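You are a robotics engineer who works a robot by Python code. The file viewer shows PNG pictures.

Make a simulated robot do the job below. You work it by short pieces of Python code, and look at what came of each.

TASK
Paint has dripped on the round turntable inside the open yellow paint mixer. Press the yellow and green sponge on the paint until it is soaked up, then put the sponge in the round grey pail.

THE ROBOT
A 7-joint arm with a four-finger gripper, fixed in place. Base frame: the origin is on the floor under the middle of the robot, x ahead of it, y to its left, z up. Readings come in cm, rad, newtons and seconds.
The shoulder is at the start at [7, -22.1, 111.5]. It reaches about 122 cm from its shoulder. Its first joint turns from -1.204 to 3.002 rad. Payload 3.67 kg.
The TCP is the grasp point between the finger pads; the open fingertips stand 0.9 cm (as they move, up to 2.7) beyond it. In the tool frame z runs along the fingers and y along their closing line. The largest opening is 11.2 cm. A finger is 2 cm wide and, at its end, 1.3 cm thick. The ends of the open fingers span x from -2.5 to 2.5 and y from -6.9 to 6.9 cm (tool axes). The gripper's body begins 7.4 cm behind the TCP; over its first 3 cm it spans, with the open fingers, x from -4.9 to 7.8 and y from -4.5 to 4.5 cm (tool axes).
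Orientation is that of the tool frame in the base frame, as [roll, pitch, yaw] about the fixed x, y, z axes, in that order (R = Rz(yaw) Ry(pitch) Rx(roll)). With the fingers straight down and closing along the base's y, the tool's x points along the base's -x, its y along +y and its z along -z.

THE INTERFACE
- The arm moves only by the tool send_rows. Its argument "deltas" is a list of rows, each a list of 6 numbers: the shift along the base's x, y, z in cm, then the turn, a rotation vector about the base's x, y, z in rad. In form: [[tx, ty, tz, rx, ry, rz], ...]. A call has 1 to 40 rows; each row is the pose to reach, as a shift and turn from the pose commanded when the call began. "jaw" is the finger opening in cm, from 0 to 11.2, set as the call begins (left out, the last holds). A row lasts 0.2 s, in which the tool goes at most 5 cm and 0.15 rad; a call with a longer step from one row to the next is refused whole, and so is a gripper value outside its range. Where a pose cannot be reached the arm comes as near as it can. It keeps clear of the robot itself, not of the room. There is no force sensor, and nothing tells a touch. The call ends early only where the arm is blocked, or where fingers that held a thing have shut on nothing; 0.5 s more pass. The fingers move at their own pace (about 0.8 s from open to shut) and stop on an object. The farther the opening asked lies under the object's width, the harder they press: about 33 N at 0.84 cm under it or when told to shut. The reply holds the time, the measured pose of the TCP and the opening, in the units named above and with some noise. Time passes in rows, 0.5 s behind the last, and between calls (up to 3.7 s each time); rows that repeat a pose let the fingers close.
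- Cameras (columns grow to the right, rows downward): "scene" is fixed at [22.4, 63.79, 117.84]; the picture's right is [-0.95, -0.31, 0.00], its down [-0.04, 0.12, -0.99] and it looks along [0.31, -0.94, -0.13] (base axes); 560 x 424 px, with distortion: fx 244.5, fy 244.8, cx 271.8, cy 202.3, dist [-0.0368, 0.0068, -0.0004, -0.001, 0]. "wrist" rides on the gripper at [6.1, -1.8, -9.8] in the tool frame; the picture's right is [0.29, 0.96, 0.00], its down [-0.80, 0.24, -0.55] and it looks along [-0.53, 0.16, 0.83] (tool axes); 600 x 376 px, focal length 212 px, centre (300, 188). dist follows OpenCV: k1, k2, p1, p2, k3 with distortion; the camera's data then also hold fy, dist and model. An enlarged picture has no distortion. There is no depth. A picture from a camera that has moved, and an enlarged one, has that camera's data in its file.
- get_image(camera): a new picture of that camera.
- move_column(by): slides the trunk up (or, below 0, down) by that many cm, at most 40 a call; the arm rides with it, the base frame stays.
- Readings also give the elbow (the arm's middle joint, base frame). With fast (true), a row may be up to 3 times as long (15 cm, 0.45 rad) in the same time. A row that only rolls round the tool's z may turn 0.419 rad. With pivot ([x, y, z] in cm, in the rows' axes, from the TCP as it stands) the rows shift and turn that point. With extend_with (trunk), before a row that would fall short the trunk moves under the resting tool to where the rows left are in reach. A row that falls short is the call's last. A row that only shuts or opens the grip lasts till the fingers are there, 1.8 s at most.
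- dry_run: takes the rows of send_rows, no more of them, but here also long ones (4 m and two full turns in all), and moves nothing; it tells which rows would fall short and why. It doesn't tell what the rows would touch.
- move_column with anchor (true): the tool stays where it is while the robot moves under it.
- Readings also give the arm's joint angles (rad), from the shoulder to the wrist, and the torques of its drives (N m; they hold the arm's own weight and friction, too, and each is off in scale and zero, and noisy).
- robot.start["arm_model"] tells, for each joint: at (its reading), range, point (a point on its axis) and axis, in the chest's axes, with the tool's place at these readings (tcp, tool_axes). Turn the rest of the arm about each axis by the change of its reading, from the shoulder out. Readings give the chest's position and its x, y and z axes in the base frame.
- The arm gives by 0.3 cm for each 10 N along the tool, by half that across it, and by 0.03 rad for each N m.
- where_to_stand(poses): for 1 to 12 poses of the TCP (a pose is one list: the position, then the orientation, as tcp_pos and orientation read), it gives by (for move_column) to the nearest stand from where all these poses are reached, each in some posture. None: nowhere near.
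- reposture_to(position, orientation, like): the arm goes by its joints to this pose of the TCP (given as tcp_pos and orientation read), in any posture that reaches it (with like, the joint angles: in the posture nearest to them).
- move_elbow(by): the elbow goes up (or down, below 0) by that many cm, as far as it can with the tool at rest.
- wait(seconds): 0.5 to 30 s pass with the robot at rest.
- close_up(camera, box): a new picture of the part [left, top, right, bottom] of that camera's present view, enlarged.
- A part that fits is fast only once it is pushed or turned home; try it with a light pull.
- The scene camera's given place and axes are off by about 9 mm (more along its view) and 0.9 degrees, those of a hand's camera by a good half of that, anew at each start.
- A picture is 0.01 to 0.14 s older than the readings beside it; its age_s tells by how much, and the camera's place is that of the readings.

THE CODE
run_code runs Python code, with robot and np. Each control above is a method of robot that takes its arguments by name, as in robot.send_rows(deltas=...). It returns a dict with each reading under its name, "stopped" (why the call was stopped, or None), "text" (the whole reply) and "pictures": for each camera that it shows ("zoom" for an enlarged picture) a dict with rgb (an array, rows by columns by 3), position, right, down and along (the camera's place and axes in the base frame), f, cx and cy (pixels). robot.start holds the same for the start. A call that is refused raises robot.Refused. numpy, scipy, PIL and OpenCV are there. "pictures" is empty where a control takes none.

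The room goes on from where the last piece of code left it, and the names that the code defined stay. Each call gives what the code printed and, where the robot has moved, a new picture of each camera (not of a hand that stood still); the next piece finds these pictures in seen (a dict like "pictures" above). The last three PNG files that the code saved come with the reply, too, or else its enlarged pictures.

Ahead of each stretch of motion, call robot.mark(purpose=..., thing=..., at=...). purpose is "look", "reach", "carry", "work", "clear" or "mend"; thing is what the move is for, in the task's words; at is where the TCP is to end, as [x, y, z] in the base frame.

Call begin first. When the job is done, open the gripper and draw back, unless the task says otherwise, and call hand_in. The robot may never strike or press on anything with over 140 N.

Request:
begin()

```text
The code runs in /workdir/runs/start0.
time: 0.0
tcp_pos: [54.21, 18.34, 134.73]
orientation: [-3.141, 0.001, 3.141]
gripper_width: 11.2
joint angles: [2.346, 0.18, 1.559, 1.538, 2.334, 1.709, -1.731]
joint torques: [32.77, 5.86, 15.41, -14.67, 0.54, -0.04, 0.62]
elbow: [43.93, -27.77, 147.99]
trunk travel left (down, up): [-56.3, 27.7]
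chest position: [0.03, -0.0, 111.52]
chest axes: [[1.0, -0.0004, -0.0002], [0.0004, 1.0, 0.0002], [0.0002, -0.0002, 1.0]]
at 0 s; pictures: scene, wrist
```

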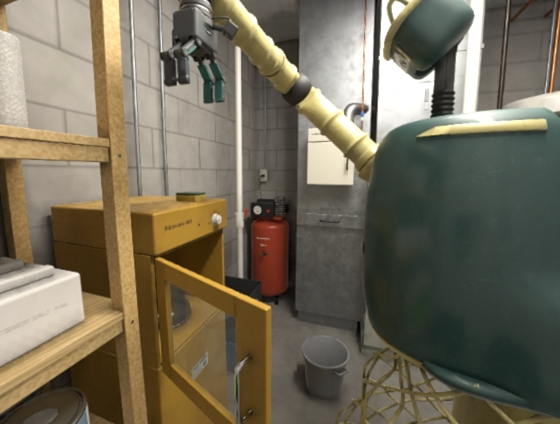

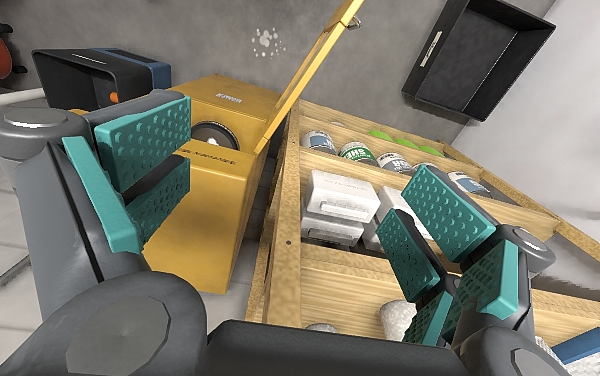

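```python
import json
from PIL import Image
print({k:v for k,v in robot.start.items() if k not in('pictures',)})
for c,p in robot.start['pictures'].items():
    print(c,{k:v for k,v in p.items() if k!='rgb'})
z1=robot.close_up(camera='scene',box=[140,170,260,260])
z2=robot.close_up(camera='scene',box=[130,230,290,400])
z3=robot.close_up(camera='scene',box=[270,315,390,405])
for z in (z1,z2,z3):
    print({k:v for k,v in z['pictures']['zoom'].items() if k!='rgb'}, z['pictures']['zoom']['rgb'].shape)
```

```text
{'stopped': None, 'text': 'time: 0.0\ntcp_pos: [54.21, 18.34, 134.73]\norientation: [-3.141, 0.001, 3.141]\ngripper_width: 11.2\njoint angles: [2.346, 0.18, 1.559, 1.538, 2.334, 1.709, -1.731]\njoint torques: [32.77, 5.86, 15.41, -14.67, 0.54, -0.04, 0.62]\nelbow: [43.93, -27.77, 147.99]\ntrunk travel left (down, up): [-56.3, 27.7]\nchest position: [0.03, -0.0, 111.52]\nchest axes: [[1.0, -0.0004, -0.0002], [0.0004, 1.0, 0.0002], [0.0002, -0.0002, 1.0]]', 'time': 0.0, 'tcp_pos': [54.21, 18.34, 134.73], 'orientation': [-3.141, 0.001, 3.141], 'gripper_width': 11.2, 'joint angles': [2.346, 0.18, 1.559, 1.538, 2.334, 1.709, -1.731], 'joint torques': [32.77, 5.86, 15.41, -14.67, 0.54, -0.04, 0.62], 'elbow': [43.93, -27.77, 147.99], 'trunk travel left (down, up)': [-56.3, 27.7], 'chest position': [0.03, -0.0, 111.52], 'chest axes': [[1.0, -0.0004, -0.0002], [0.0004, 1.0, 0.0002], [0.0002, -0.0002, 1.0]], 'arm_model': {'at': [2.34642, 0.17942, 1.55788, 1.53798, 2.33438, 1.70938, -1.73206], 'range': [[-1.15192, 2.96706], [-0.40143, 2.56563], [-2.56563, 2.56563], [0.03491, 2.51327], [-2.86234, 2.86234], [-2.00713, 2.00713], [-3.00197, 3.00197]], 'point': [[6.98, -13.6, 0.01], [6.98, -22.13, 0.01], [17.94, -24.91, 10.76], [44.0, -27.8, 36.27], [49.0, -13.56, 40.89], [54.21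, 18.35, 45.4], [54.21, 18.35, 39.9]], 'axis': [[0.0, -1.0, 0.0002], [0.7003, -0.0001, -0.7138], [0.7024, -0.1783, 0.6891], [-0.6986, 0.0129, 0.7154], [0.1594, 0.9775, 0.138], [-0.987, 0.161, -0.0001], [0.0001, -0.0002, -1.0]], 'slides': [False, False, False, False, False, False, False], 'tcp': [54.21, 18.34, 23.25], 'tool_axes': [[-1.0, 0.0004, -0.0001], [0.0004, 1.0, -0.0002], [0.0001, -0.0002, -1.0]]}}
scene {'position': array([ 22.4 ,  63.79, 117.84]), 'right': array([-0.9495, -0.3137,  0.    ]), 'down': array([-0.0396,  0.1199, -0.992 ]), 'along': array([ 0.3112, -0.9419, -0.1263]), 'f': 244.5, 'cx': 271.8, 'cy': 202.3, 'fy': 244.8, 'dist': array([-0.0368,  0.0068, -0.0004, -0.001 ,  0.    ]), 'model': 'radial', 'age_s': 0.098}
wrist {'position': array([ 48.12,  16.53, 144.5 ]), 'right': array([-2.878e-01,  9.576e-01,  7.000e-04]), 'down': array([0.7978, 0.2394, 0.5534]), 'along': array([ 0.5298,  0.1598, -0.8329]), 'f': 212.5, 'cx': 300.0, 'cy': 188.0, 'age_s': 0.043}
{'position': array([ 22.4 ,  63.79, 117.84]), 'right': array([-0.9495, -0.3137,  0.    ]), 'down': array([-0.0396,  0.1199, -0.992 ]), 'along': array([ 0.3112, -0.9419, -0.1263]), 'f': 1127.6, 'cx': 614.4, 'cy': 150.5, 'age_s': 0.098} (420, 560, 3)
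{'position': array([ 22.4 ,  63.79, 117.84]), 'right': array([-0.9495, -0.3137,  0.    ]), 'down': array([-0.0396,  0.1199, -0.992 ]), 'along': array([ 0.3112, -0.9419, -0.1263]), 'f': 583.1, 'cx': 431.6, 'cy': -66.3, 'age_s': 0.098} (420, 560, 3)
{'position': array([ 22.4 ,  63.79, 117.84]), 'right': array([-0.9495, -0.3137,  0.    ]), 'down': array([-0.0396,  0.1199, -0.992 ]), 'along': array([ 0.3112, -0.9419, -0.1263]), 'f': 1074.7, 'cx': 15.0, 'cy': -499.0, 'age_s': 0.098} (420, 560, 3)
at 0 s; pictures: 002_zoom.png, 003_zoom.png, 004_zoom.png
```

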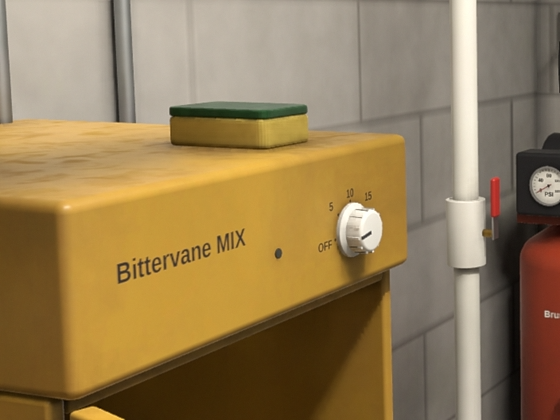

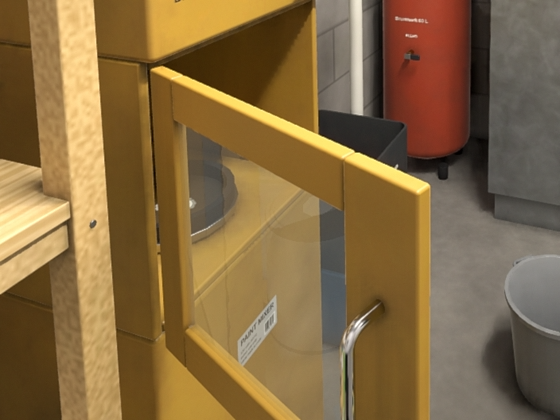

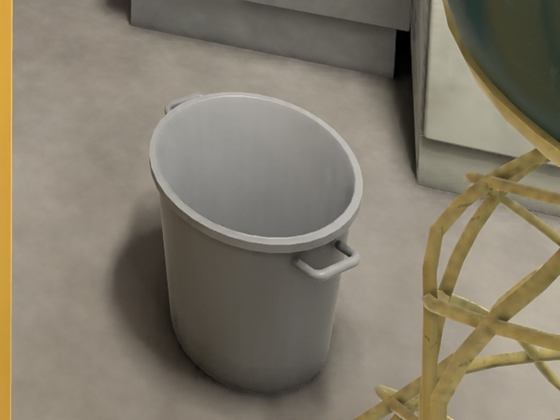

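```python
w1=robot.close_up(camera='wrist',box=[150,60,310,200])
w2=robot.close_up(camera='wrist',box=[170,110,260,170])
w3=robot.close_up(camera='wrist',box=[130,0,400,300])
for z in (w1,w2,w3):
    print({k:v for k,v in z['pictures']['zoom'].items() if k!='rgb'}, z['pictures']['zoom']['rgb'].shape)
```

```text
{'position': array([ 48.12,  16.53, 144.5 ]), 'right': array([-2.878e-01,  9.576e-01,  7.000e-04]), 'down': array([0.7978, 0.2394, 0.5534]), 'along': array([ 0.5298,  0.1598, -0.8329]), 'f': 570.7, 'cx': 488.0, 'cy': 343.8, 'age_s': 0.043} (376, 600, 3)
{'position': array([ 48.12,  16.53, 144.5 ]), 'right': array([-2.878e-01,  9.576e-01,  7.000e-04]), 'down': array([0.7978, 0.2394, 0.5534]), 'along': array([ 0.5298,  0.1598, -0.8329]), 'f': 1331.6, 'cx': 832.7, 'cy': 488.8, 'age_s': 0.043} (376, 600, 3)
{'position': array([ 48.12,  16.53, 144.5 ]), 'right': array([-2.878e-01,  9.576e-01,  7.000e-04]), 'down': array([0.7978, 0.2394, 0.5534]), 'along': array([ 0.5298,  0.1598, -0.8329]), 'f': 266.3, 'cx': 343.9, 'cy': 235.6, 'age_s': 0.043} (376, 600, 3)
at 0 s; pictures: 005_zoom.png, 006_zoom.png, 007_zoom.png
```

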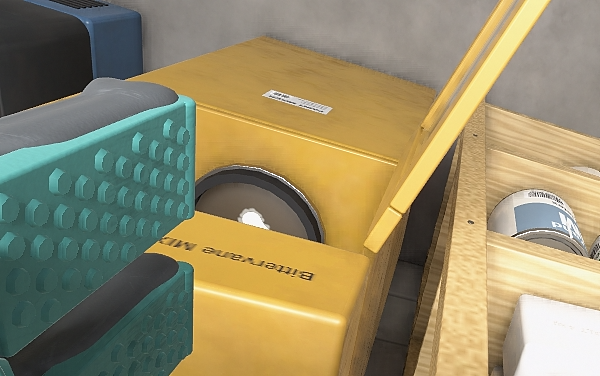

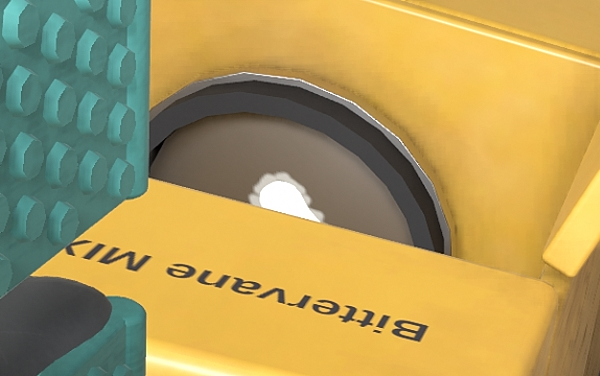

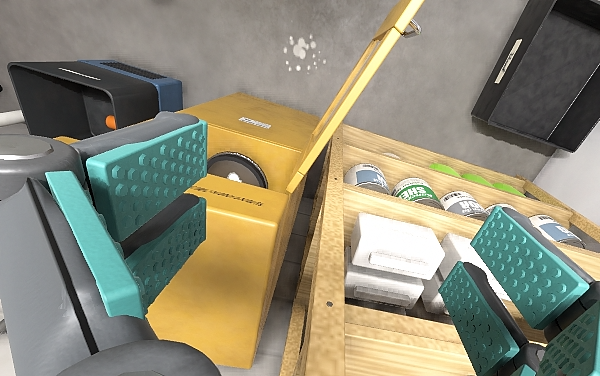

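```python
import cv2
from scipy.spatial.transform import Rotation as Rot
np.set_printoptions(precision=2,suppress=True,linewidth=150)
def P(z): return z['pictures']['zoom'] if 'pictures' in z else z
def ray(p,u,v):
    p=P(p)
    if 'dist' in p and p.get('dist') is not None:
        K=np.array([[p['f'],0,p['cx']],[0,p.get('fy',p['f']),p['cy']],[0,0,1]])
        x,y=cv2.undistortPoints(np.array([[[u,v]]],float),K,np.array(p['dist']))[0,0]
    else:
        x=(u-p['cx'])/p['f'];y=(v-p['cy'])/p['f']
    d=x*p['right']+y*p['down']+p['along']
    return np.array(p['position'],float),d/np.linalg.norm(d)
def tri(*obs):
    A=np.zeros((3,3));b=np.zeros(3);R=[]
    for o in obs:
        c,d=ray(*o);M=np.eye(3)-np.outer(d,d);A+=M;b+=M@c;R.append((c,M))
    x=np.linalg.solve(A,b)
    return x,[round(float(np.linalg.norm(M@(x-c))),2) for c,M in R]
def onz(p,u,v,z):
    c,d=ray(p,u,v);return c+d*(z-c[2])/d[2]
def proj(p,X):
    p=P(p);X=np.array(X,float)-p['position']
    x,y,z=X@p['right'],X@p['down'],X@p['along']
    x=x/z;y=y/z
    if p.get('dist') is not None:
        k1,k2,p1,p2,k3=p['dist'];r2=x*x+y*y;s=1+k1*r2+k2*r2**2
        x,y=x*s+2*p1*x*y+p2*(r2+2*x*x),y*s+p1*(r2+2*y*y)+2*p2*x*y
    return np.stack([p['cx']+p['f']*x,p['cy']+p.get('fy',p['f'])*y],-1)
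print('top corner',tri((z1,65,208),(w1,345,320)))
print('head low corner',tri((z1,68,398),(w1,367,258)))
print('B',tri((z1,123,272),(w2,410,333)))
print('e of vane',tri((z1,204,250),(w2,181,272)))
print('door hinge top',tri((z2,160,68),(w1,370,250)))
print('label',tri((z2,258,330),(w1,297,103)))
print('door far top',tri((z2,422,186),(w3,415,0)))
print('pail bottom',onz(z3,255,400,0),onz(z3,175,345,0),onz(z3,330,365,0))
for z in (20,22,24,26,28,30):
    print(z,[onz(z3,u,v,z) for u,v in [(150,155),(362,190),(225,94),(285,244)]])
for z in (104,105,106,107,108):
    print(z,[onz(z1,u,v,z) for u,v in [(171,145),(263,150),(308,140),(403,136),(65,208)]])
```

```text
top corner (array([ 73.31,  12.4 , 106.28]), [0.2, 0.2])
head low corner (array([73.81, 12.25, 94.61]), [0.05, 0.05])
B (array([ 73.22,   8.19, 101.5 ]), [0.19, 0.19])
e of vane (array([ 73.38,   0.17, 101.2 ]), [0.1, 0.1])
door hinge top (array([72.88, 12.12, 93.99]), [0.31, 0.31])
label (array([75.84, -8.52, 42.37]), [0.01, 0.01])
door far top (array([37.29, 24.16, 92.61]), [0.97, 0.97])
pail bottom [ 30.54 -48.57   0.  ] [ 40.46 -52.63   0.  ] [ 22.54 -55.79   0.  ]
20 [array([ 44.89, -57.96,  20.  ]), array([ 19.74, -60.24,  20.  ]), array([ 37.48, -72.3 ,  20.  ]), array([ 27.85, -49.19,  20.  ])]
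22 [array([ 44.43, -55.47,  22.  ]), array([ 19.79, -57.7 ,  22.  ]), array([ 37.17, -69.52,  22.  ]), array([ 27.74, -46.88,  22.  ])]
24 [array([ 43.97, -52.98,  24.  ]), array([ 19.84, -55.17,  24.  ]), array([ 36.86, -66.74,  24.  ]), array([ 27.63, -44.57,  24.  ])]
26 [array([ 43.52, -50.49,  26.  ]), array([ 19.9 , -52.63,  26.  ]), array([ 36.55, -63.96,  26.  ]), array([ 27.52, -42.26,  26.  ])]
28 [array([ 43.06, -48.  ,  28.  ]), array([ 19.95, -50.1 ,  28.  ]), array([ 36.24, -61.17,  28.  ]), array([ 27.41, -39.95,  28.  ])]
30 [array([ 42.6 , -45.51,  30.  ]), array([ 20.01, -47.56,  30.  ]), array([ 35.94, -58.39,  30.  ]), array([ 27.3 , -37.65,  30.  ])]
104 [array([100.43, -29.55, 104.  ]), array([ 89.16, -29.04, 104.  ]), array([ 89.74, -37.62, 104.  ]), array([ 82.09, -44.04, 104.  ]), array([ 82.79,   2.53, 104.  ])]
105 [array([ 94.79, -22.8 , 105.  ]), array([ 84.34, -22.33, 105.  ]), array([ 84.87, -30.29, 105.  ]), array([ 77.78, -36.25, 105.  ]), array([ 78.42,   6.96, 105.  ])]
106 [array([ 89.15, -16.06, 106.  ]), array([ 79.51, -15.63, 106.  ]), array([ 80.01, -22.97, 106.  ]), array([ 73.47, -28.46, 106.  ]), array([ 74.06,  11.38, 106.  ])]
107 [array([ 83.51,  -9.31, 107.  ]), array([ 74.69,  -8.92, 107.  ]), array([ 75.14, -15.64, 107.  ]), array([ 69.15, -20.67, 107.  ]), array([ 69.7 ,  15.81, 107.  ])]
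108 [array([ 77.87,  -2.57, 108.  ]), array([ 69.87,  -2.21, 108.  ]), array([ 70.28,  -8.31, 108.  ]), array([ 64.84, -12.87, 108.  ]), array([ 65.33,  20.24, 108.  ])]
at 0 s; pictures: none, as the robot has not moved
```

```python
def onx(p,u,v,x):
    c,d=ray(p,u,v);return c+d*(x-c[0])/d[0]
def ony(p,u,v,y):
    c,d=ray(p,u,v);return c+d*(y-c[1])/d[1]
for x in (73.5,74.5,75.5,76.5):
    print(x,onx(w1,397,165,x),onx(w1,197,107,x),onx(z2,193,298,x),onx(z2,310,195,x),onx(z2,160,338,x), onx(w1,263,37,x),onx(w1,436,91,x), onx(z1,388,272,x))
z4=robot.close_up(camera='scene',box=[150,270,240,345])
z5=robot.close_up(camera='scene',box=[165,180,225,215])
z6=robot.close_up(camera='scene',box=[130,0,290,120])
```

```text
73.5 [73.5  11.24 66.09] [ 73.5  -14.89  66.43] [73.5   7.87 61.36] [ 73.5  -21.76  58.49] [73.5  13.63 60.54] [ 73.5  -24.48  10.64] [73.5  12.33  9.46] [ 73.5  -25.15  93.89]
74.5 [74.5  11.03 63.  ] [ 74.5  -16.13  63.35] [74.5   6.78 60.25] [ 74.5  -23.43  57.33] [74.5  12.65 59.42] [ 74.5  -26.1    5.37] [74.5  12.17  4.14] [ 74.5  -26.89  93.42]
75.5 [75.5  10.82 59.91] [ 75.5  -17.37  60.27] [75.5   5.68 59.15] [ 75.5  -25.1   56.16] [75.5  11.67 58.3 ] [ 75.5  -27.72   0.09] [75.5  12.   -1.18] [ 75.5  -28.63  92.95]
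76.5 [76.5  10.61 56.82] [ 76.5  -18.61  57.2 ] [76.5   4.59 58.04] [ 76.5  -26.78  55.  ] [76.5  10.69 57.17] [ 76.5  -29.33  -5.18] [76.5  11.84 -6.5 ] [ 76.5  -30.37  92.49]
at 0 s; pictures: 008_zoom.png, 009_zoom.png, 010_zoom.png
```

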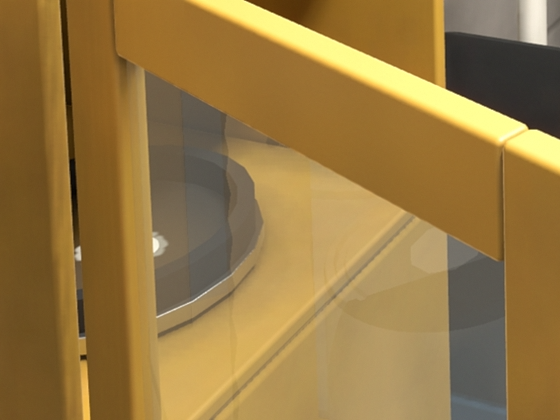

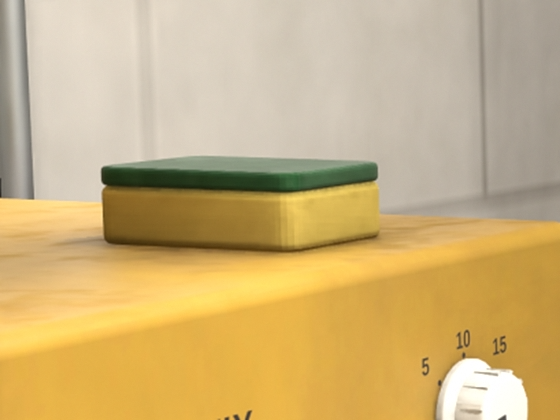

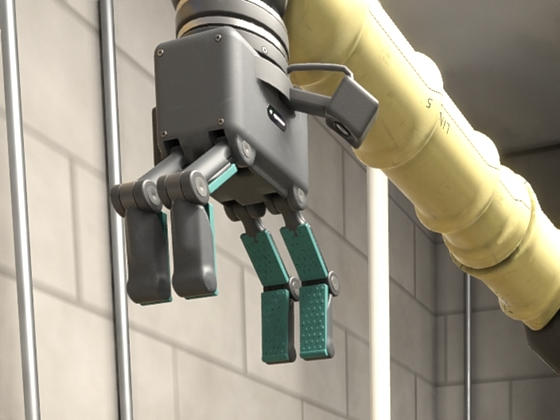

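```python
print('paint',tri((z4,150,243),(w2,278,195)))
print('paint2',tri((z4,78,250),(w2,320,216)))
for z in (59,60,61,62,63):
    print(z)
    pts=np.array([onz(w2,u,v,z) for u,v in [(152,110),(200,82),(245,72),(290,78),(335,96),(378,122),(413,156),(437,192),(450,228)]])
    pts2=np.array([onz(z4,u,v,z) for u,v in [(160,318),(212,288),(243,262),(263,225),(255,185),(225,155),(82,340)]])
    for q in (pts,pts2):
        A=np.c_[2*q[:,:2],np.ones(len(q))];s=np.linalg.lstsq(A,(q[:,:2]**2).sum(1),rcond=None)[0]
        print('  ',s[:2],np.sqrt(s[2]+s[0]**2+s[1]**2))
for z in (105.8,106.1,106.4):
    print(z,[onz(z5,u,v,z) for u,v in [(103,243),(290,251),(380,236)]])
for z in (109,109.5,110):
    print(z,[onz(z5,u,v,z) for u,v in [(101,168),(290,174),(378,163),(200,156)]])
print(robot.start['arm_model'])
```

```text
paint (array([88.99, -8.9 , 61.64]), [0.24, 0.24])
paint2 (array([90.07, -5.09, 63.13]), [1.05, 1.05])
59
   [93.53 -8.73] 11.233886881398412
   [ 97.12 -11.41] 13.425698453175402
60
   [93.   -8.44] 11.102496391556508
   [ 95.85 -10.14] 13.197525467907289
61
   [92.47 -8.14] 10.971105901715623
   [94.58 -8.86] 12.969352482639707
62
   [91.94 -7.85] 10.839715411874984
   [93.31 -7.58] 12.741179497371048
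63
   [91.41 -7.55] 10.708324922034494
   [92.04 -6.3 ] 12.513006512102347
105.8 [array([ 90.38, -17.44, 105.8 ]), array([ 80.88, -17.62, 105.8 ]), array([ 80.31, -23.51, 105.8 ])]
106.1 [array([ 88.69, -15.42, 106.1 ]), array([ 79.42, -15.59, 106.1 ]), array([ 78.87, -21.33, 106.1 ])]
106.4 [array([ 87.  , -13.39, 106.4 ]), array([ 77.97, -13.56, 106.4 ]), array([ 77.43, -19.16, 106.4 ])]
109 [array([ 91.12, -18.44, 109.  ]), array([ 81.41, -18.57, 109.  ]), array([ 80.95, -24.5 , 109.  ]), array([ 91.08, -25.18, 109.  ])]
109.5 [array([ 87.24, -13.79, 109.5 ]), array([ 78.07, -13.92, 109.5 ]), array([ 77.63, -19.51, 109.5 ]), array([ 87.19, -20.14, 109.5 ])]
110 [array([ 83.35,  -9.14, 110.  ]), array([ 74.74,  -9.26, 110.  ]), array([ 74.32, -14.51, 110.  ]), array([ 83.31, -15.11, 110.  ])]
{'at': [2.34642, 0.17942, 1.55788, 1.53798, 2.33438, 1.70938, -1.73206], 'range': [[-1.15192, 2.96706], [-0.40143, 2.56563], [-2.56563, 2.56563], [0.03491, 2.51327], [-2.86234, 2.86234], [-2.00713, 2.00713], [-3.00197, 3.00197]], 'point': [[6.98, -13.6, 0.01], [6.98, -22.13, 0.01], [17.94, -24.91, 10.76], [44.0, -27.8, 36.27], [49.0, -13.56, 40.89], [54.21, 18.35, 45.4], [54.21, 18.35, 39.9]], 'axis': [[0.0, -1.0, 0.0002], [0.7003, -0.0001, -0.7138], [0.7024, -0.1783, 0.6891], [-0.6986, 0.0129, 0.7154], [0.1594, 0.9775, 0.138], [-0.987, 0.161, -0.0001], [0.0001, -0.0002, -1.0]], 'slides': [False, False, False, False, False, False, False], 'tcp': [54.21, 18.34, 23.25], 'tool_axes': [[-1.0, 0.0004, -0.0001], [0.0004, 1.0, -0.0002], [0.0001, -0.0002, -1.0]]}
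at 0 s; pictures: none, as the robot has not moved
```

```python
z7=robot.close_up(camera='scene',box=[145,228,245,303])
def save(img,name,g=1.0,scale=1):
    a=(255*(np.asarray(img)/255.)**g).astype(np.uint8)
    im=Image.fromarray(a)
    if scale!=1: im=im.resize((int(im.width*scale),int(im.height*scale)),Image.BICUBIC)
    im.save(name)
img=P(z7)['rgb'].copy()
save(img,'a.png',0.55,2)
im2=img.copy()
for z,col in ((90,(255,0,0)),(86,(0,255,0)),(82,(0,0,255)),(78,(255,255,255))):
    a=np.linspace(0,2*np.pi,60);X=np.c_[93+11*np.cos(a),-8.3+11*np.sin(a),np.full(60,z)]
    cv2.polylines(im2,[proj(z7,X).astype(np.int32)],True,col,1)
save(im2,'b.png',0.55,2)
```

```text
at 0 s; pictures: a.png, b.png
```

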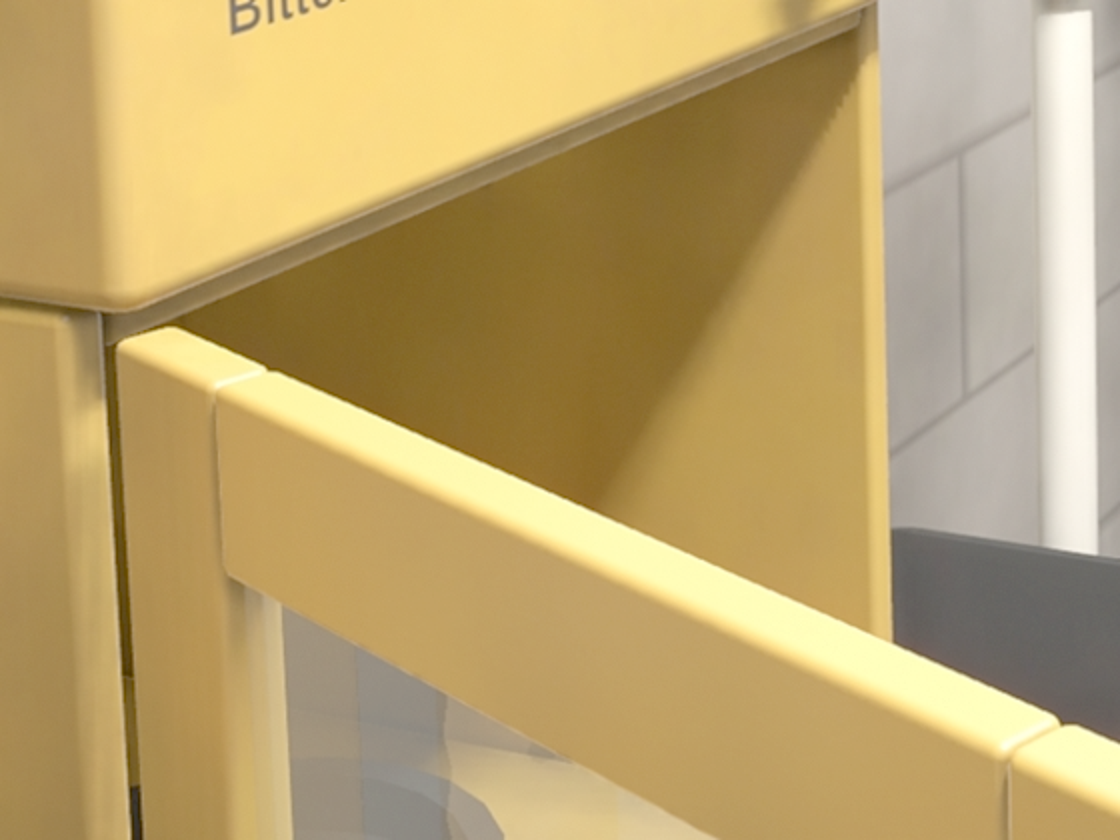

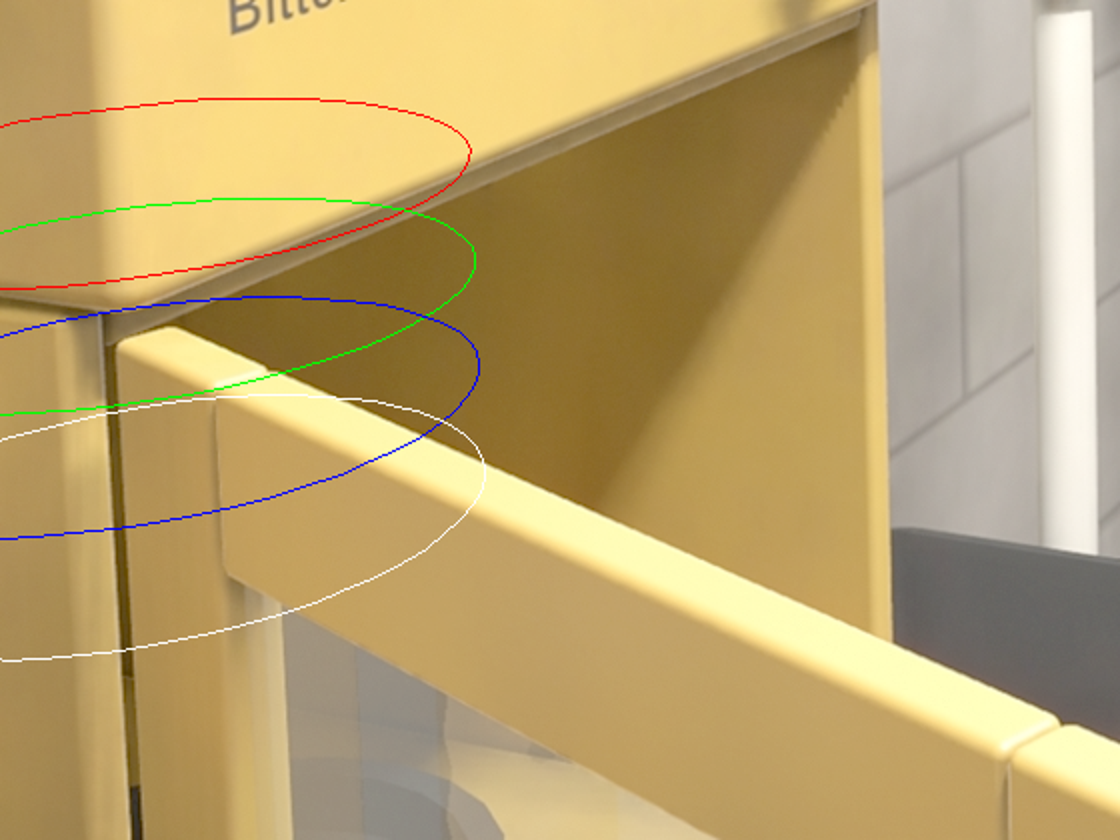

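```python
S0=robot.start['pictures']['scene'];W0=robot.start['pictures']['wrist']
print('screw',tri((z2,93,224),(w1,471,222)),tri((z2,93,224),(w3,329,303)),tri((S0,119,155),(w3,329,303)))
print('bin',tri((z2,405,123),(W0,33,50)),tri((z2,405,123),(W0,150,66)))
def Rtool(th,yaw=0.):
    R0=np.array([[-1,0,0],[0,1,0],[0,0,-1.]])
    return Rot.from_euler('z',yaw)*Rot.from_euler('y',-th)*Rot.from_matrix(R0)
cur={'p':np.array(robot.start['tcp_pos']),'R':Rtool(0)}
def rows_to(way,step=4.0,astep=0.12,ease=True):
    # way: list of (pos,Rot); evenly paced rows with gentle start and stop
    pts=[(cur['p'],cur['R'])]+[(np.array(p,float),R) for p,R in way]
    L=[max(np.linalg.norm(b[0]-a[0])/step,(b[1]*a[1].inv()).magnitude()/astep,1e-6) for a,b in zip(pts,pts[1:])]
    C=np.r_[0,np.cumsum(L)]
    n=int(np.ceil(C[-1]))
    w=np.ones(max(n,1))
    if ease and n>=3: w=np.r_[0.5,np.ones(n-1),0.5]
    s=np.cumsum(w)/w.sum()*C[-1]
    rows=[]
    for t in s:
        i=min(np.searchsorted(C,t-1e-9)-1,len(L)-1);i=max(i,0);f=(t-C[i])/L[i]
        a,b=pts[i],pts[i+1]
        p=a[0]+f*(b[0]-a[0]);R=Rot.from_rotvec(f*(b[1]*a[1].inv()).as_rotvec())*a[1]
        rows.append([*map(float,p-cur['p']),*map(float,(R*cur['R'].inv()).as_rotvec())])
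    return rows
TH=np.radians(38)
print(Rtool(TH).as_matrix(),Rtool(TH).as_euler('xyz'))
rows=rows_to([((76,-18.5,119),Rtool(TH)),((83,-18.5,110.5),Rtool(TH))])
print(robot.dry_run(deltas=rows))
e=list(Rtool(TH).as_euler('xyz'))
print(robot.where_to_stand(poses=[[83,-18.5,110.5]+e,[89,-8,65.5]+e,[62,-8,70]+e])['text'])
print(robot.where_to_stand(poses=[[31.5,-53,15]+list(Rtool(0).as_euler('xyz'))])['text'])
```

```text
screw (array([72.81, 21.91, 80.74]), [0.01, 0.01]) (array([82.31, 24.34, 92.34]), [15.17, 15.17]) (array([ 72.71,  21.96, 121.61]), [0.1, 0.1])
bin (array([ 80.16, -86.41,  42.06]), [0.01, 0.01]) (array([ 61.49, -26.12,  71.86]), [4.22, 4.22])
[[-0.79  0.    0.62]
 [ 0.    1.    0.  ]
 [-0.62  0.   -0.79]] [3.14 0.66 3.14]
{'stopped': None, 'text': 'every row is in reach', 'every row is in reach': '', 'pictures': {}}
by: 0.0
by: -10.0
at 0 s; pictures: scene, wrist
```

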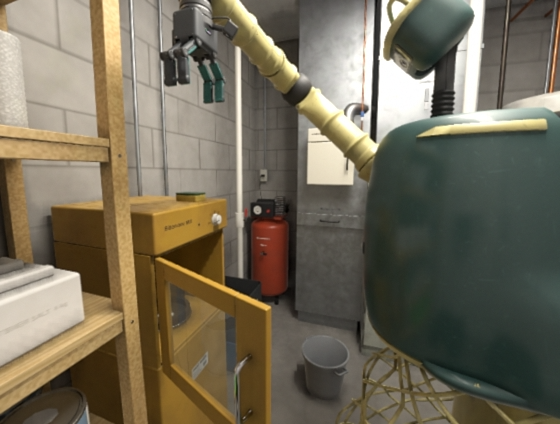

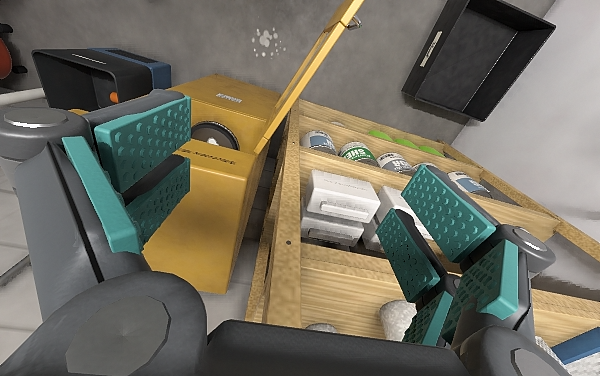

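```python
def go(way,jaw=None,step=4.0,astep=0.12,ease=True,**kw):
    rows=rows_to(way,step,astep,ease)
    a=dict(deltas=rows,**kw)
    if jaw is not None:a['jaw']=jaw
    r=robot.send_rows(**a)
    if r['stopped'] is None:
        cur['p']=np.array(way[-1][0],float);cur['R']=way[-1][1]
    else:
        cur['p']=np.array(r['tcp_pos']);cur['R']=Rot.from_euler('xyz',r['orientation'])
    print(r['stopped']);print(r['text'])
    return r
robot.mark(purpose='reach',thing='yellow and green sponge',at=[83,-18.5,110.5])
r1=go([((76.5,-18.5,119),Rtool(TH))])
```

```text
None
time: 3.1
tcp_pos: [76.48, -18.74, 118.79]
orientation: [3.135, 0.66, 3.136]
gripper_width: 11.2
joint angles: [2.227, 0.855, 1.276, 1.976, 1.447, 1.297, -2.0]
joint torques: [31.39, -12.99, 19.48, -10.79, -0.19, -0.33, 0.5]
elbow: [36.55, -59.02, 132.91]
joints allow a turn about the tool's z of: [5.061, -0.873]
trunk travel left (down, up): [-56.3, 27.7]
chest position: [0.12, -0.06, 111.34]
chest axes: [[1.0, 0.0001, -0.0004], [-0.0001, 1.0, 0.0006], [0.0004, -0.0006, 1.0]]
at 3 s; pictures: scene, wrist
```

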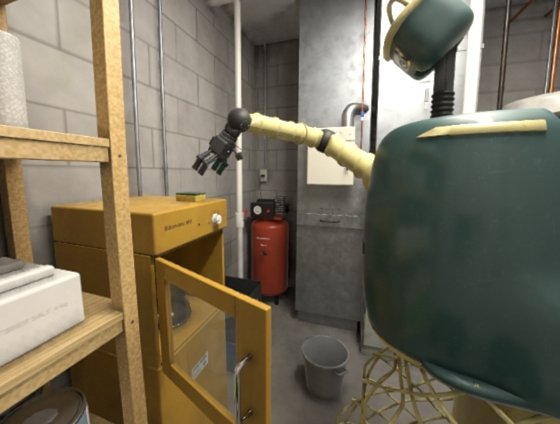

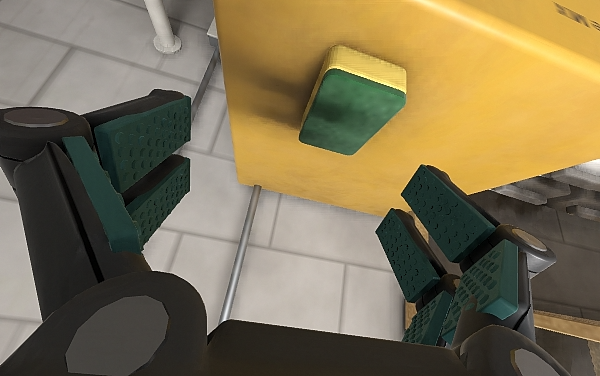

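```python
W1=seen['wrist'];S1=seen['scene']
w4=robot.close_up(camera='wrist',box=[260,35,450,165])
z8=robot.close_up(camera='scene',box=[160,100,305,210])
save(P(w4)['rgb'],'a.png',0.9,2)
save(P(z8)['rgb'],'b.png',0.9,2)
save(W1['rgb'],'c.png',0.9,2)
print({k:v for k,v in P(w4).items() if k!='rgb'})
```

```text
{'position': array([ 65.7 , -20.63, 122.83]), 'right': array([-0.23,  0.96, -0.17]), 'down': array([0.29, 0.24, 0.93]), 'along': array([ 0.93,  0.16, -0.33]), 'f': 614.6, 'cx': 140.9, 'cy': 442.5, 'age_s': 0.051}
at 3 s; pictures: a.png, b.png, c.png
```

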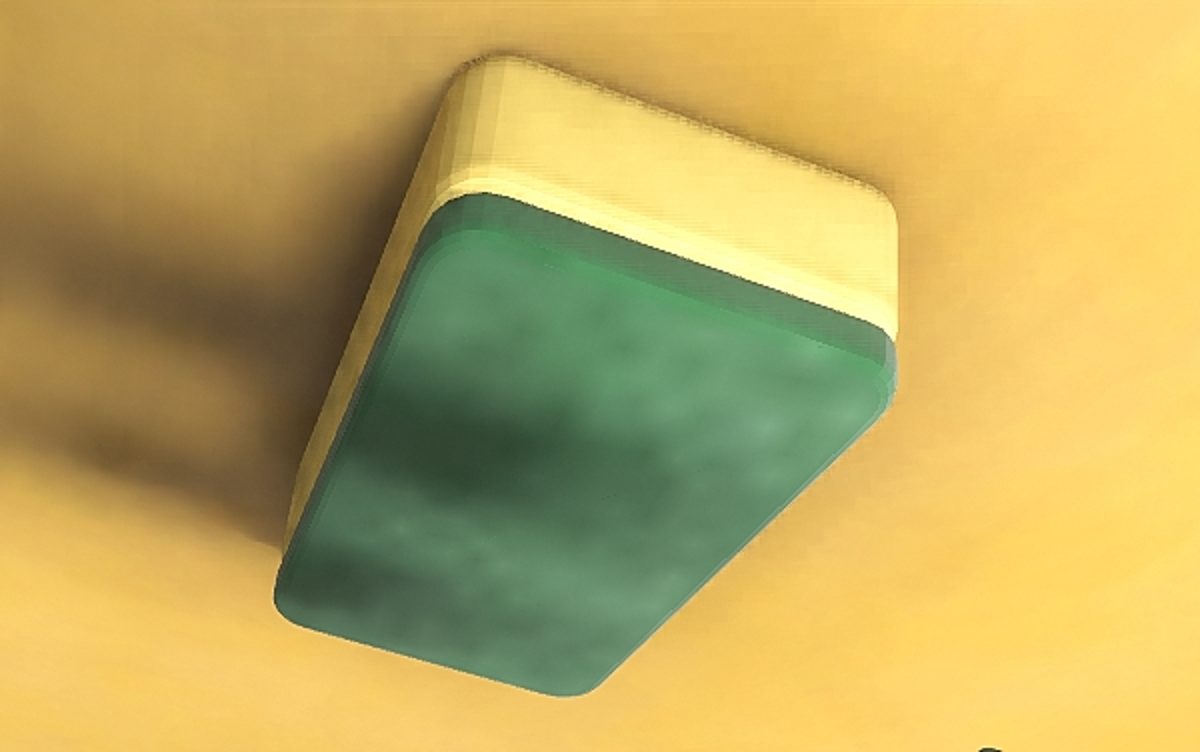

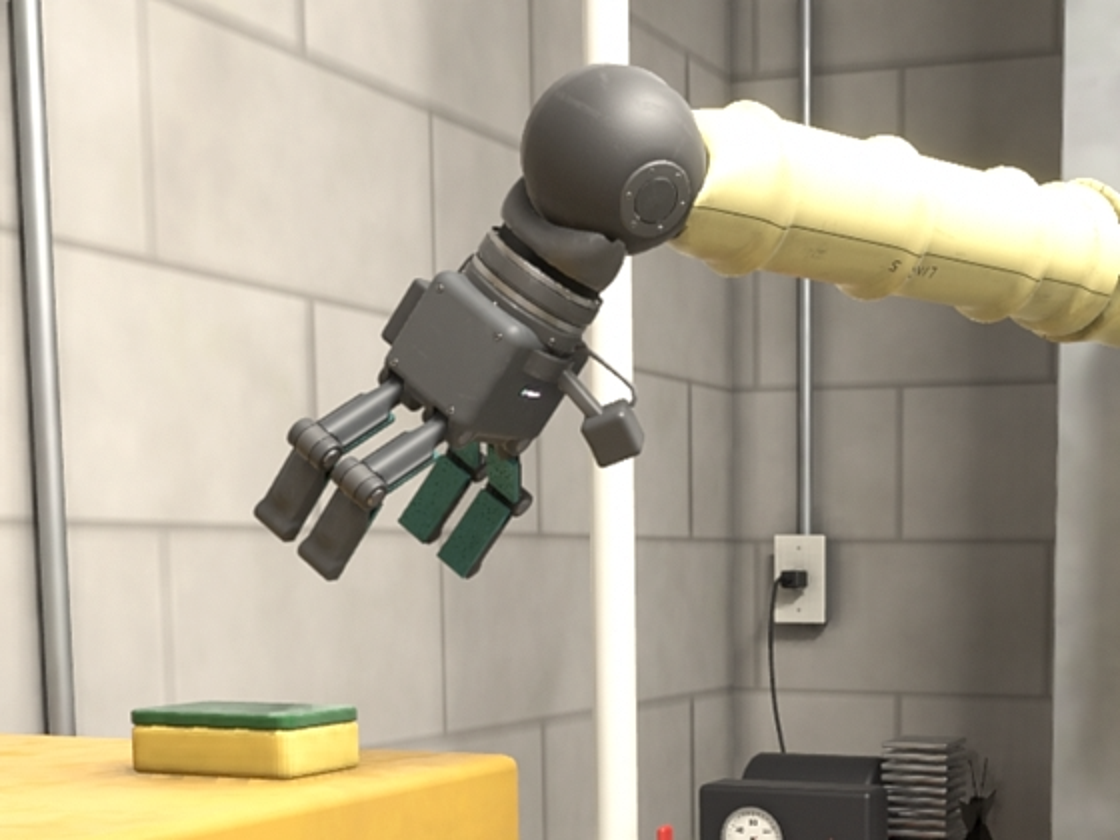

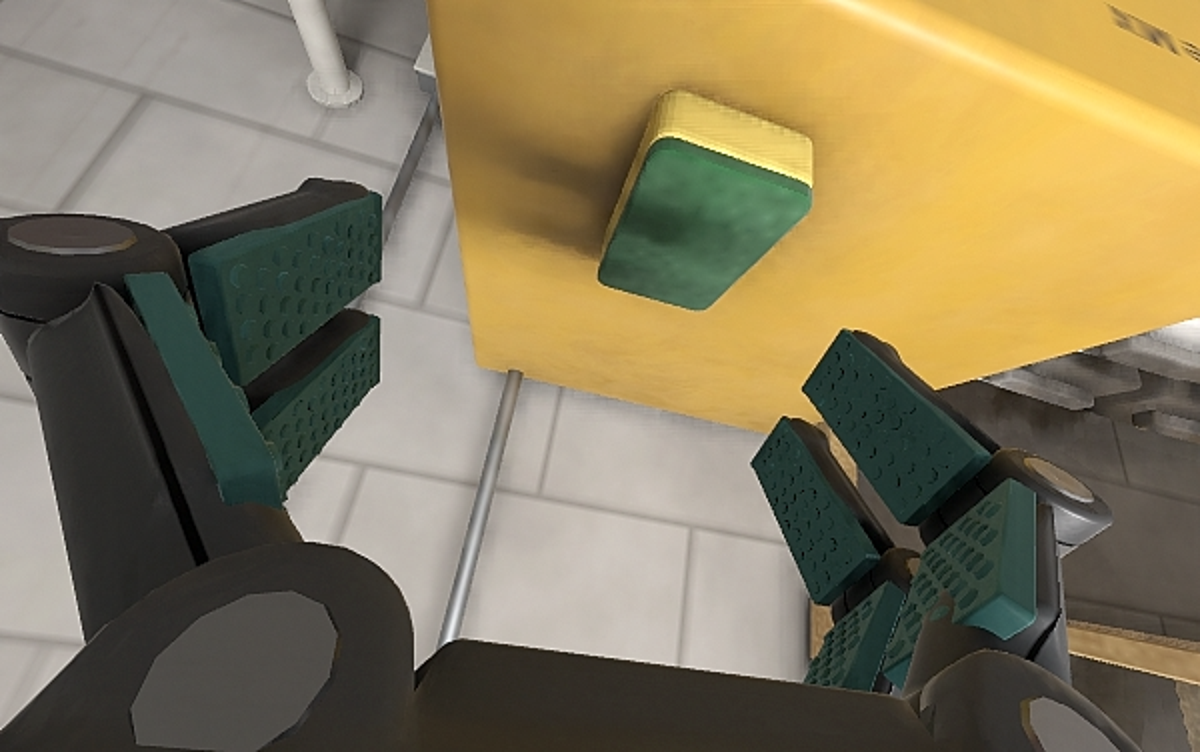

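```python
def tool2base(r,X):
    return np.array(r['tcp_pos'])+Rot.from_euler('xyz',r['orientation']).apply(X)
tips=np.array([[2.5,-5.6,.9],[.5,-5.6,.9],[-.5,-5.6,.9],[-2.5,-5.6,.9],[2.5,5.6,.9],[.5,5.6,.9],[-.5,5.6,.9],[-2.5,5.6,.9]])
obs=np.array([(381,195),(381,280),(380,318),(380,380),(843,331),(803,386),(783,418),(751,463)])
print(np.c_[2*proj(W1,tool2base(r1,tips)),obs])
print('scene',2*proj(z8,tool2base(r1,tips)),2*proj(z8,tool2base(r1,[0,0,-22.15])),2*proj(z8,tool2base(r1,[[2.5,6.9,.9],[-2.5,6.9,.9]])))
wc=tool2base(r1,[0,0,-22.15]);dep=(wc-P(z8)['position'])@P(z8)['along'];print('ball r',95/2/P(z8)['f']*dep,'px2 per cm',2*P(z8)['f']/dep)
# sponge edges in wrist zoom (2x px)
edges={'near':[(545,252),(830,346)],'right(+y)':[(860,430),(620,668)],'far':[(310,629),(540,692)],'left(-y)':[(405,300),(290,560)]}
for z in (109,109.5,110):
    print(z,{k:[onz(w4,u/2,v/2,z)[:2] for u,v in e] for k,e in edges.items()})
for z in (105.5,106,106.5):
    print(z,'bottom near',[onz(w4,u/2,v/2,z) for u,v in [(540,65),(865,181)]],'mixer edge',[onz(W1,u/2,v/2,z) for u,v in [(850,5),(1195,140),(430,20),(475,360)]])
print(tri((z8,349/2,707/2),(w4,455/2,235/2)),tri((z8,283/2,714/2),(w4,884/2,385/2)),tri((z8,133/2,712/2),(w4,580/2,694/2)))
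print('X',tri((z1,242,232),(W1,1113/2,22/2)))
```

```text
[[409.86 207.71 381.   195.  ]
 [406.04 283.73 381.   280.  ]
 [404.39 316.58 380.   318.  ]
 [401.5  374.14 380.   380.  ]
 [818.77 328.57 843.   331.  ]
 [782.07 384.32 803.   386.  ]
 [765.89 408.92 783.   418.  ]
 [737.04 452.74 751.   463.  ]]
scene [[445.45 570.88]
 [419.18 547.92]
 [406.11 536.5 ]
 [380.11 513.78]
 [322.95 572.6 ]
 [294.04 546.92]
 [279.67 534.16]
 [251.1  508.78]] [597.18 155.83] [[306.82 572.83]
 [234.14 508.12]]
ball r 4.526652907241147 px2 per cm 20.986809005839927
109 {'near': [array([ 77.72, -16.64]), array([ 77.66, -12.41])], 'right(+y)': [array([ 78.85, -11.04]), array([ 86.6 , -10.87])], 'far': [array([ 88.42, -17.15]), array([ 88.35, -11.88])], 'left(-y)': [array([ 79.22, -18.11]), array([ 86.18, -18.14])]}
109.5 {'near': [array([ 77.28, -16.79]), array([ 77.22, -12.71])], 'right(+y)': [array([ 78.38, -11.39]), array([ 85.84, -11.23])], 'far': [array([ 87.6 , -17.28]), array([ 87.53, -12.19])], 'left(-y)': [array([ 78.73, -18.21]), array([ 85.44, -18.23])]}
110 {'near': [array([ 76.85, -16.93]), array([ 76.79, -13.  ])], 'right(+y)': [array([ 77.9 , -11.73]), array([ 85.09, -11.58])], 'far': [array([ 86.78, -17.41]), array([ 86.71, -12.51])], 'left(-y)': [array([ 78.24, -18.3 ]), array([ 84.7 , -18.32])]}
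105.5 bottom near [array([ 77.85, -17.05, 105.5 ]), array([ 77.8 , -11.82, 105.5 ])] mixer edge [array([ 73.32, -13.41, 105.5 ]), array([ 72.94,   1.21, 105.5 ]), array([ 78.72, -27.67, 105.5 ]), array([120.22, -27.89, 105.5 ])]
106 bottom near [array([ 77.5 , -17.15, 106.  ]), array([ 77.45, -12.08, 106.  ])] mixer edge [array([ 73.1 , -13.61, 106.  ]), array([ 72.73,   0.58, 106.  ]), array([ 78.34, -27.46, 106.  ]), array([118.64, -27.68, 106.  ])]
106.5 bottom near [array([ 77.15, -17.25, 106.5 ]), array([ 77.1 , -12.33, 106.5 ])] mixer edge [array([ 72.88, -13.82, 106.5 ]), array([ 72.53,  -0.05, 106.5 ]), array([ 77.97, -27.26, 106.5 ]), array([117.07, -27.47, 106.5 ])]
(array([ 77.23, -18.02, 109.67]), [0.08, 0.08]) (array([ 76.99, -12.05, 109.89]), [0.15, 0.15]) (array([ 85.86, -12.03, 109.93]), [0.35, 0.35])
X (array([ 72.34,  -2.81, 101.95]), [0.01, 0.01])
at 3 s; pictures: none, as the robot has not moved
```

```python
z9=robot.close_up(camera='scene',box=[180,135,255,191])
save(P(z9)['rgb'],'a.png',0.7,2)
save(P(z6)['rgb'],'b.png',0.7,2)
w5=robot.close_up(camera='wrist',box=[150,75,470,250])
save(P(w5)['rgb'],'c.png',0.7,2)
```

```text
at 3 s; pictures: a.png, b.png, c.png
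```

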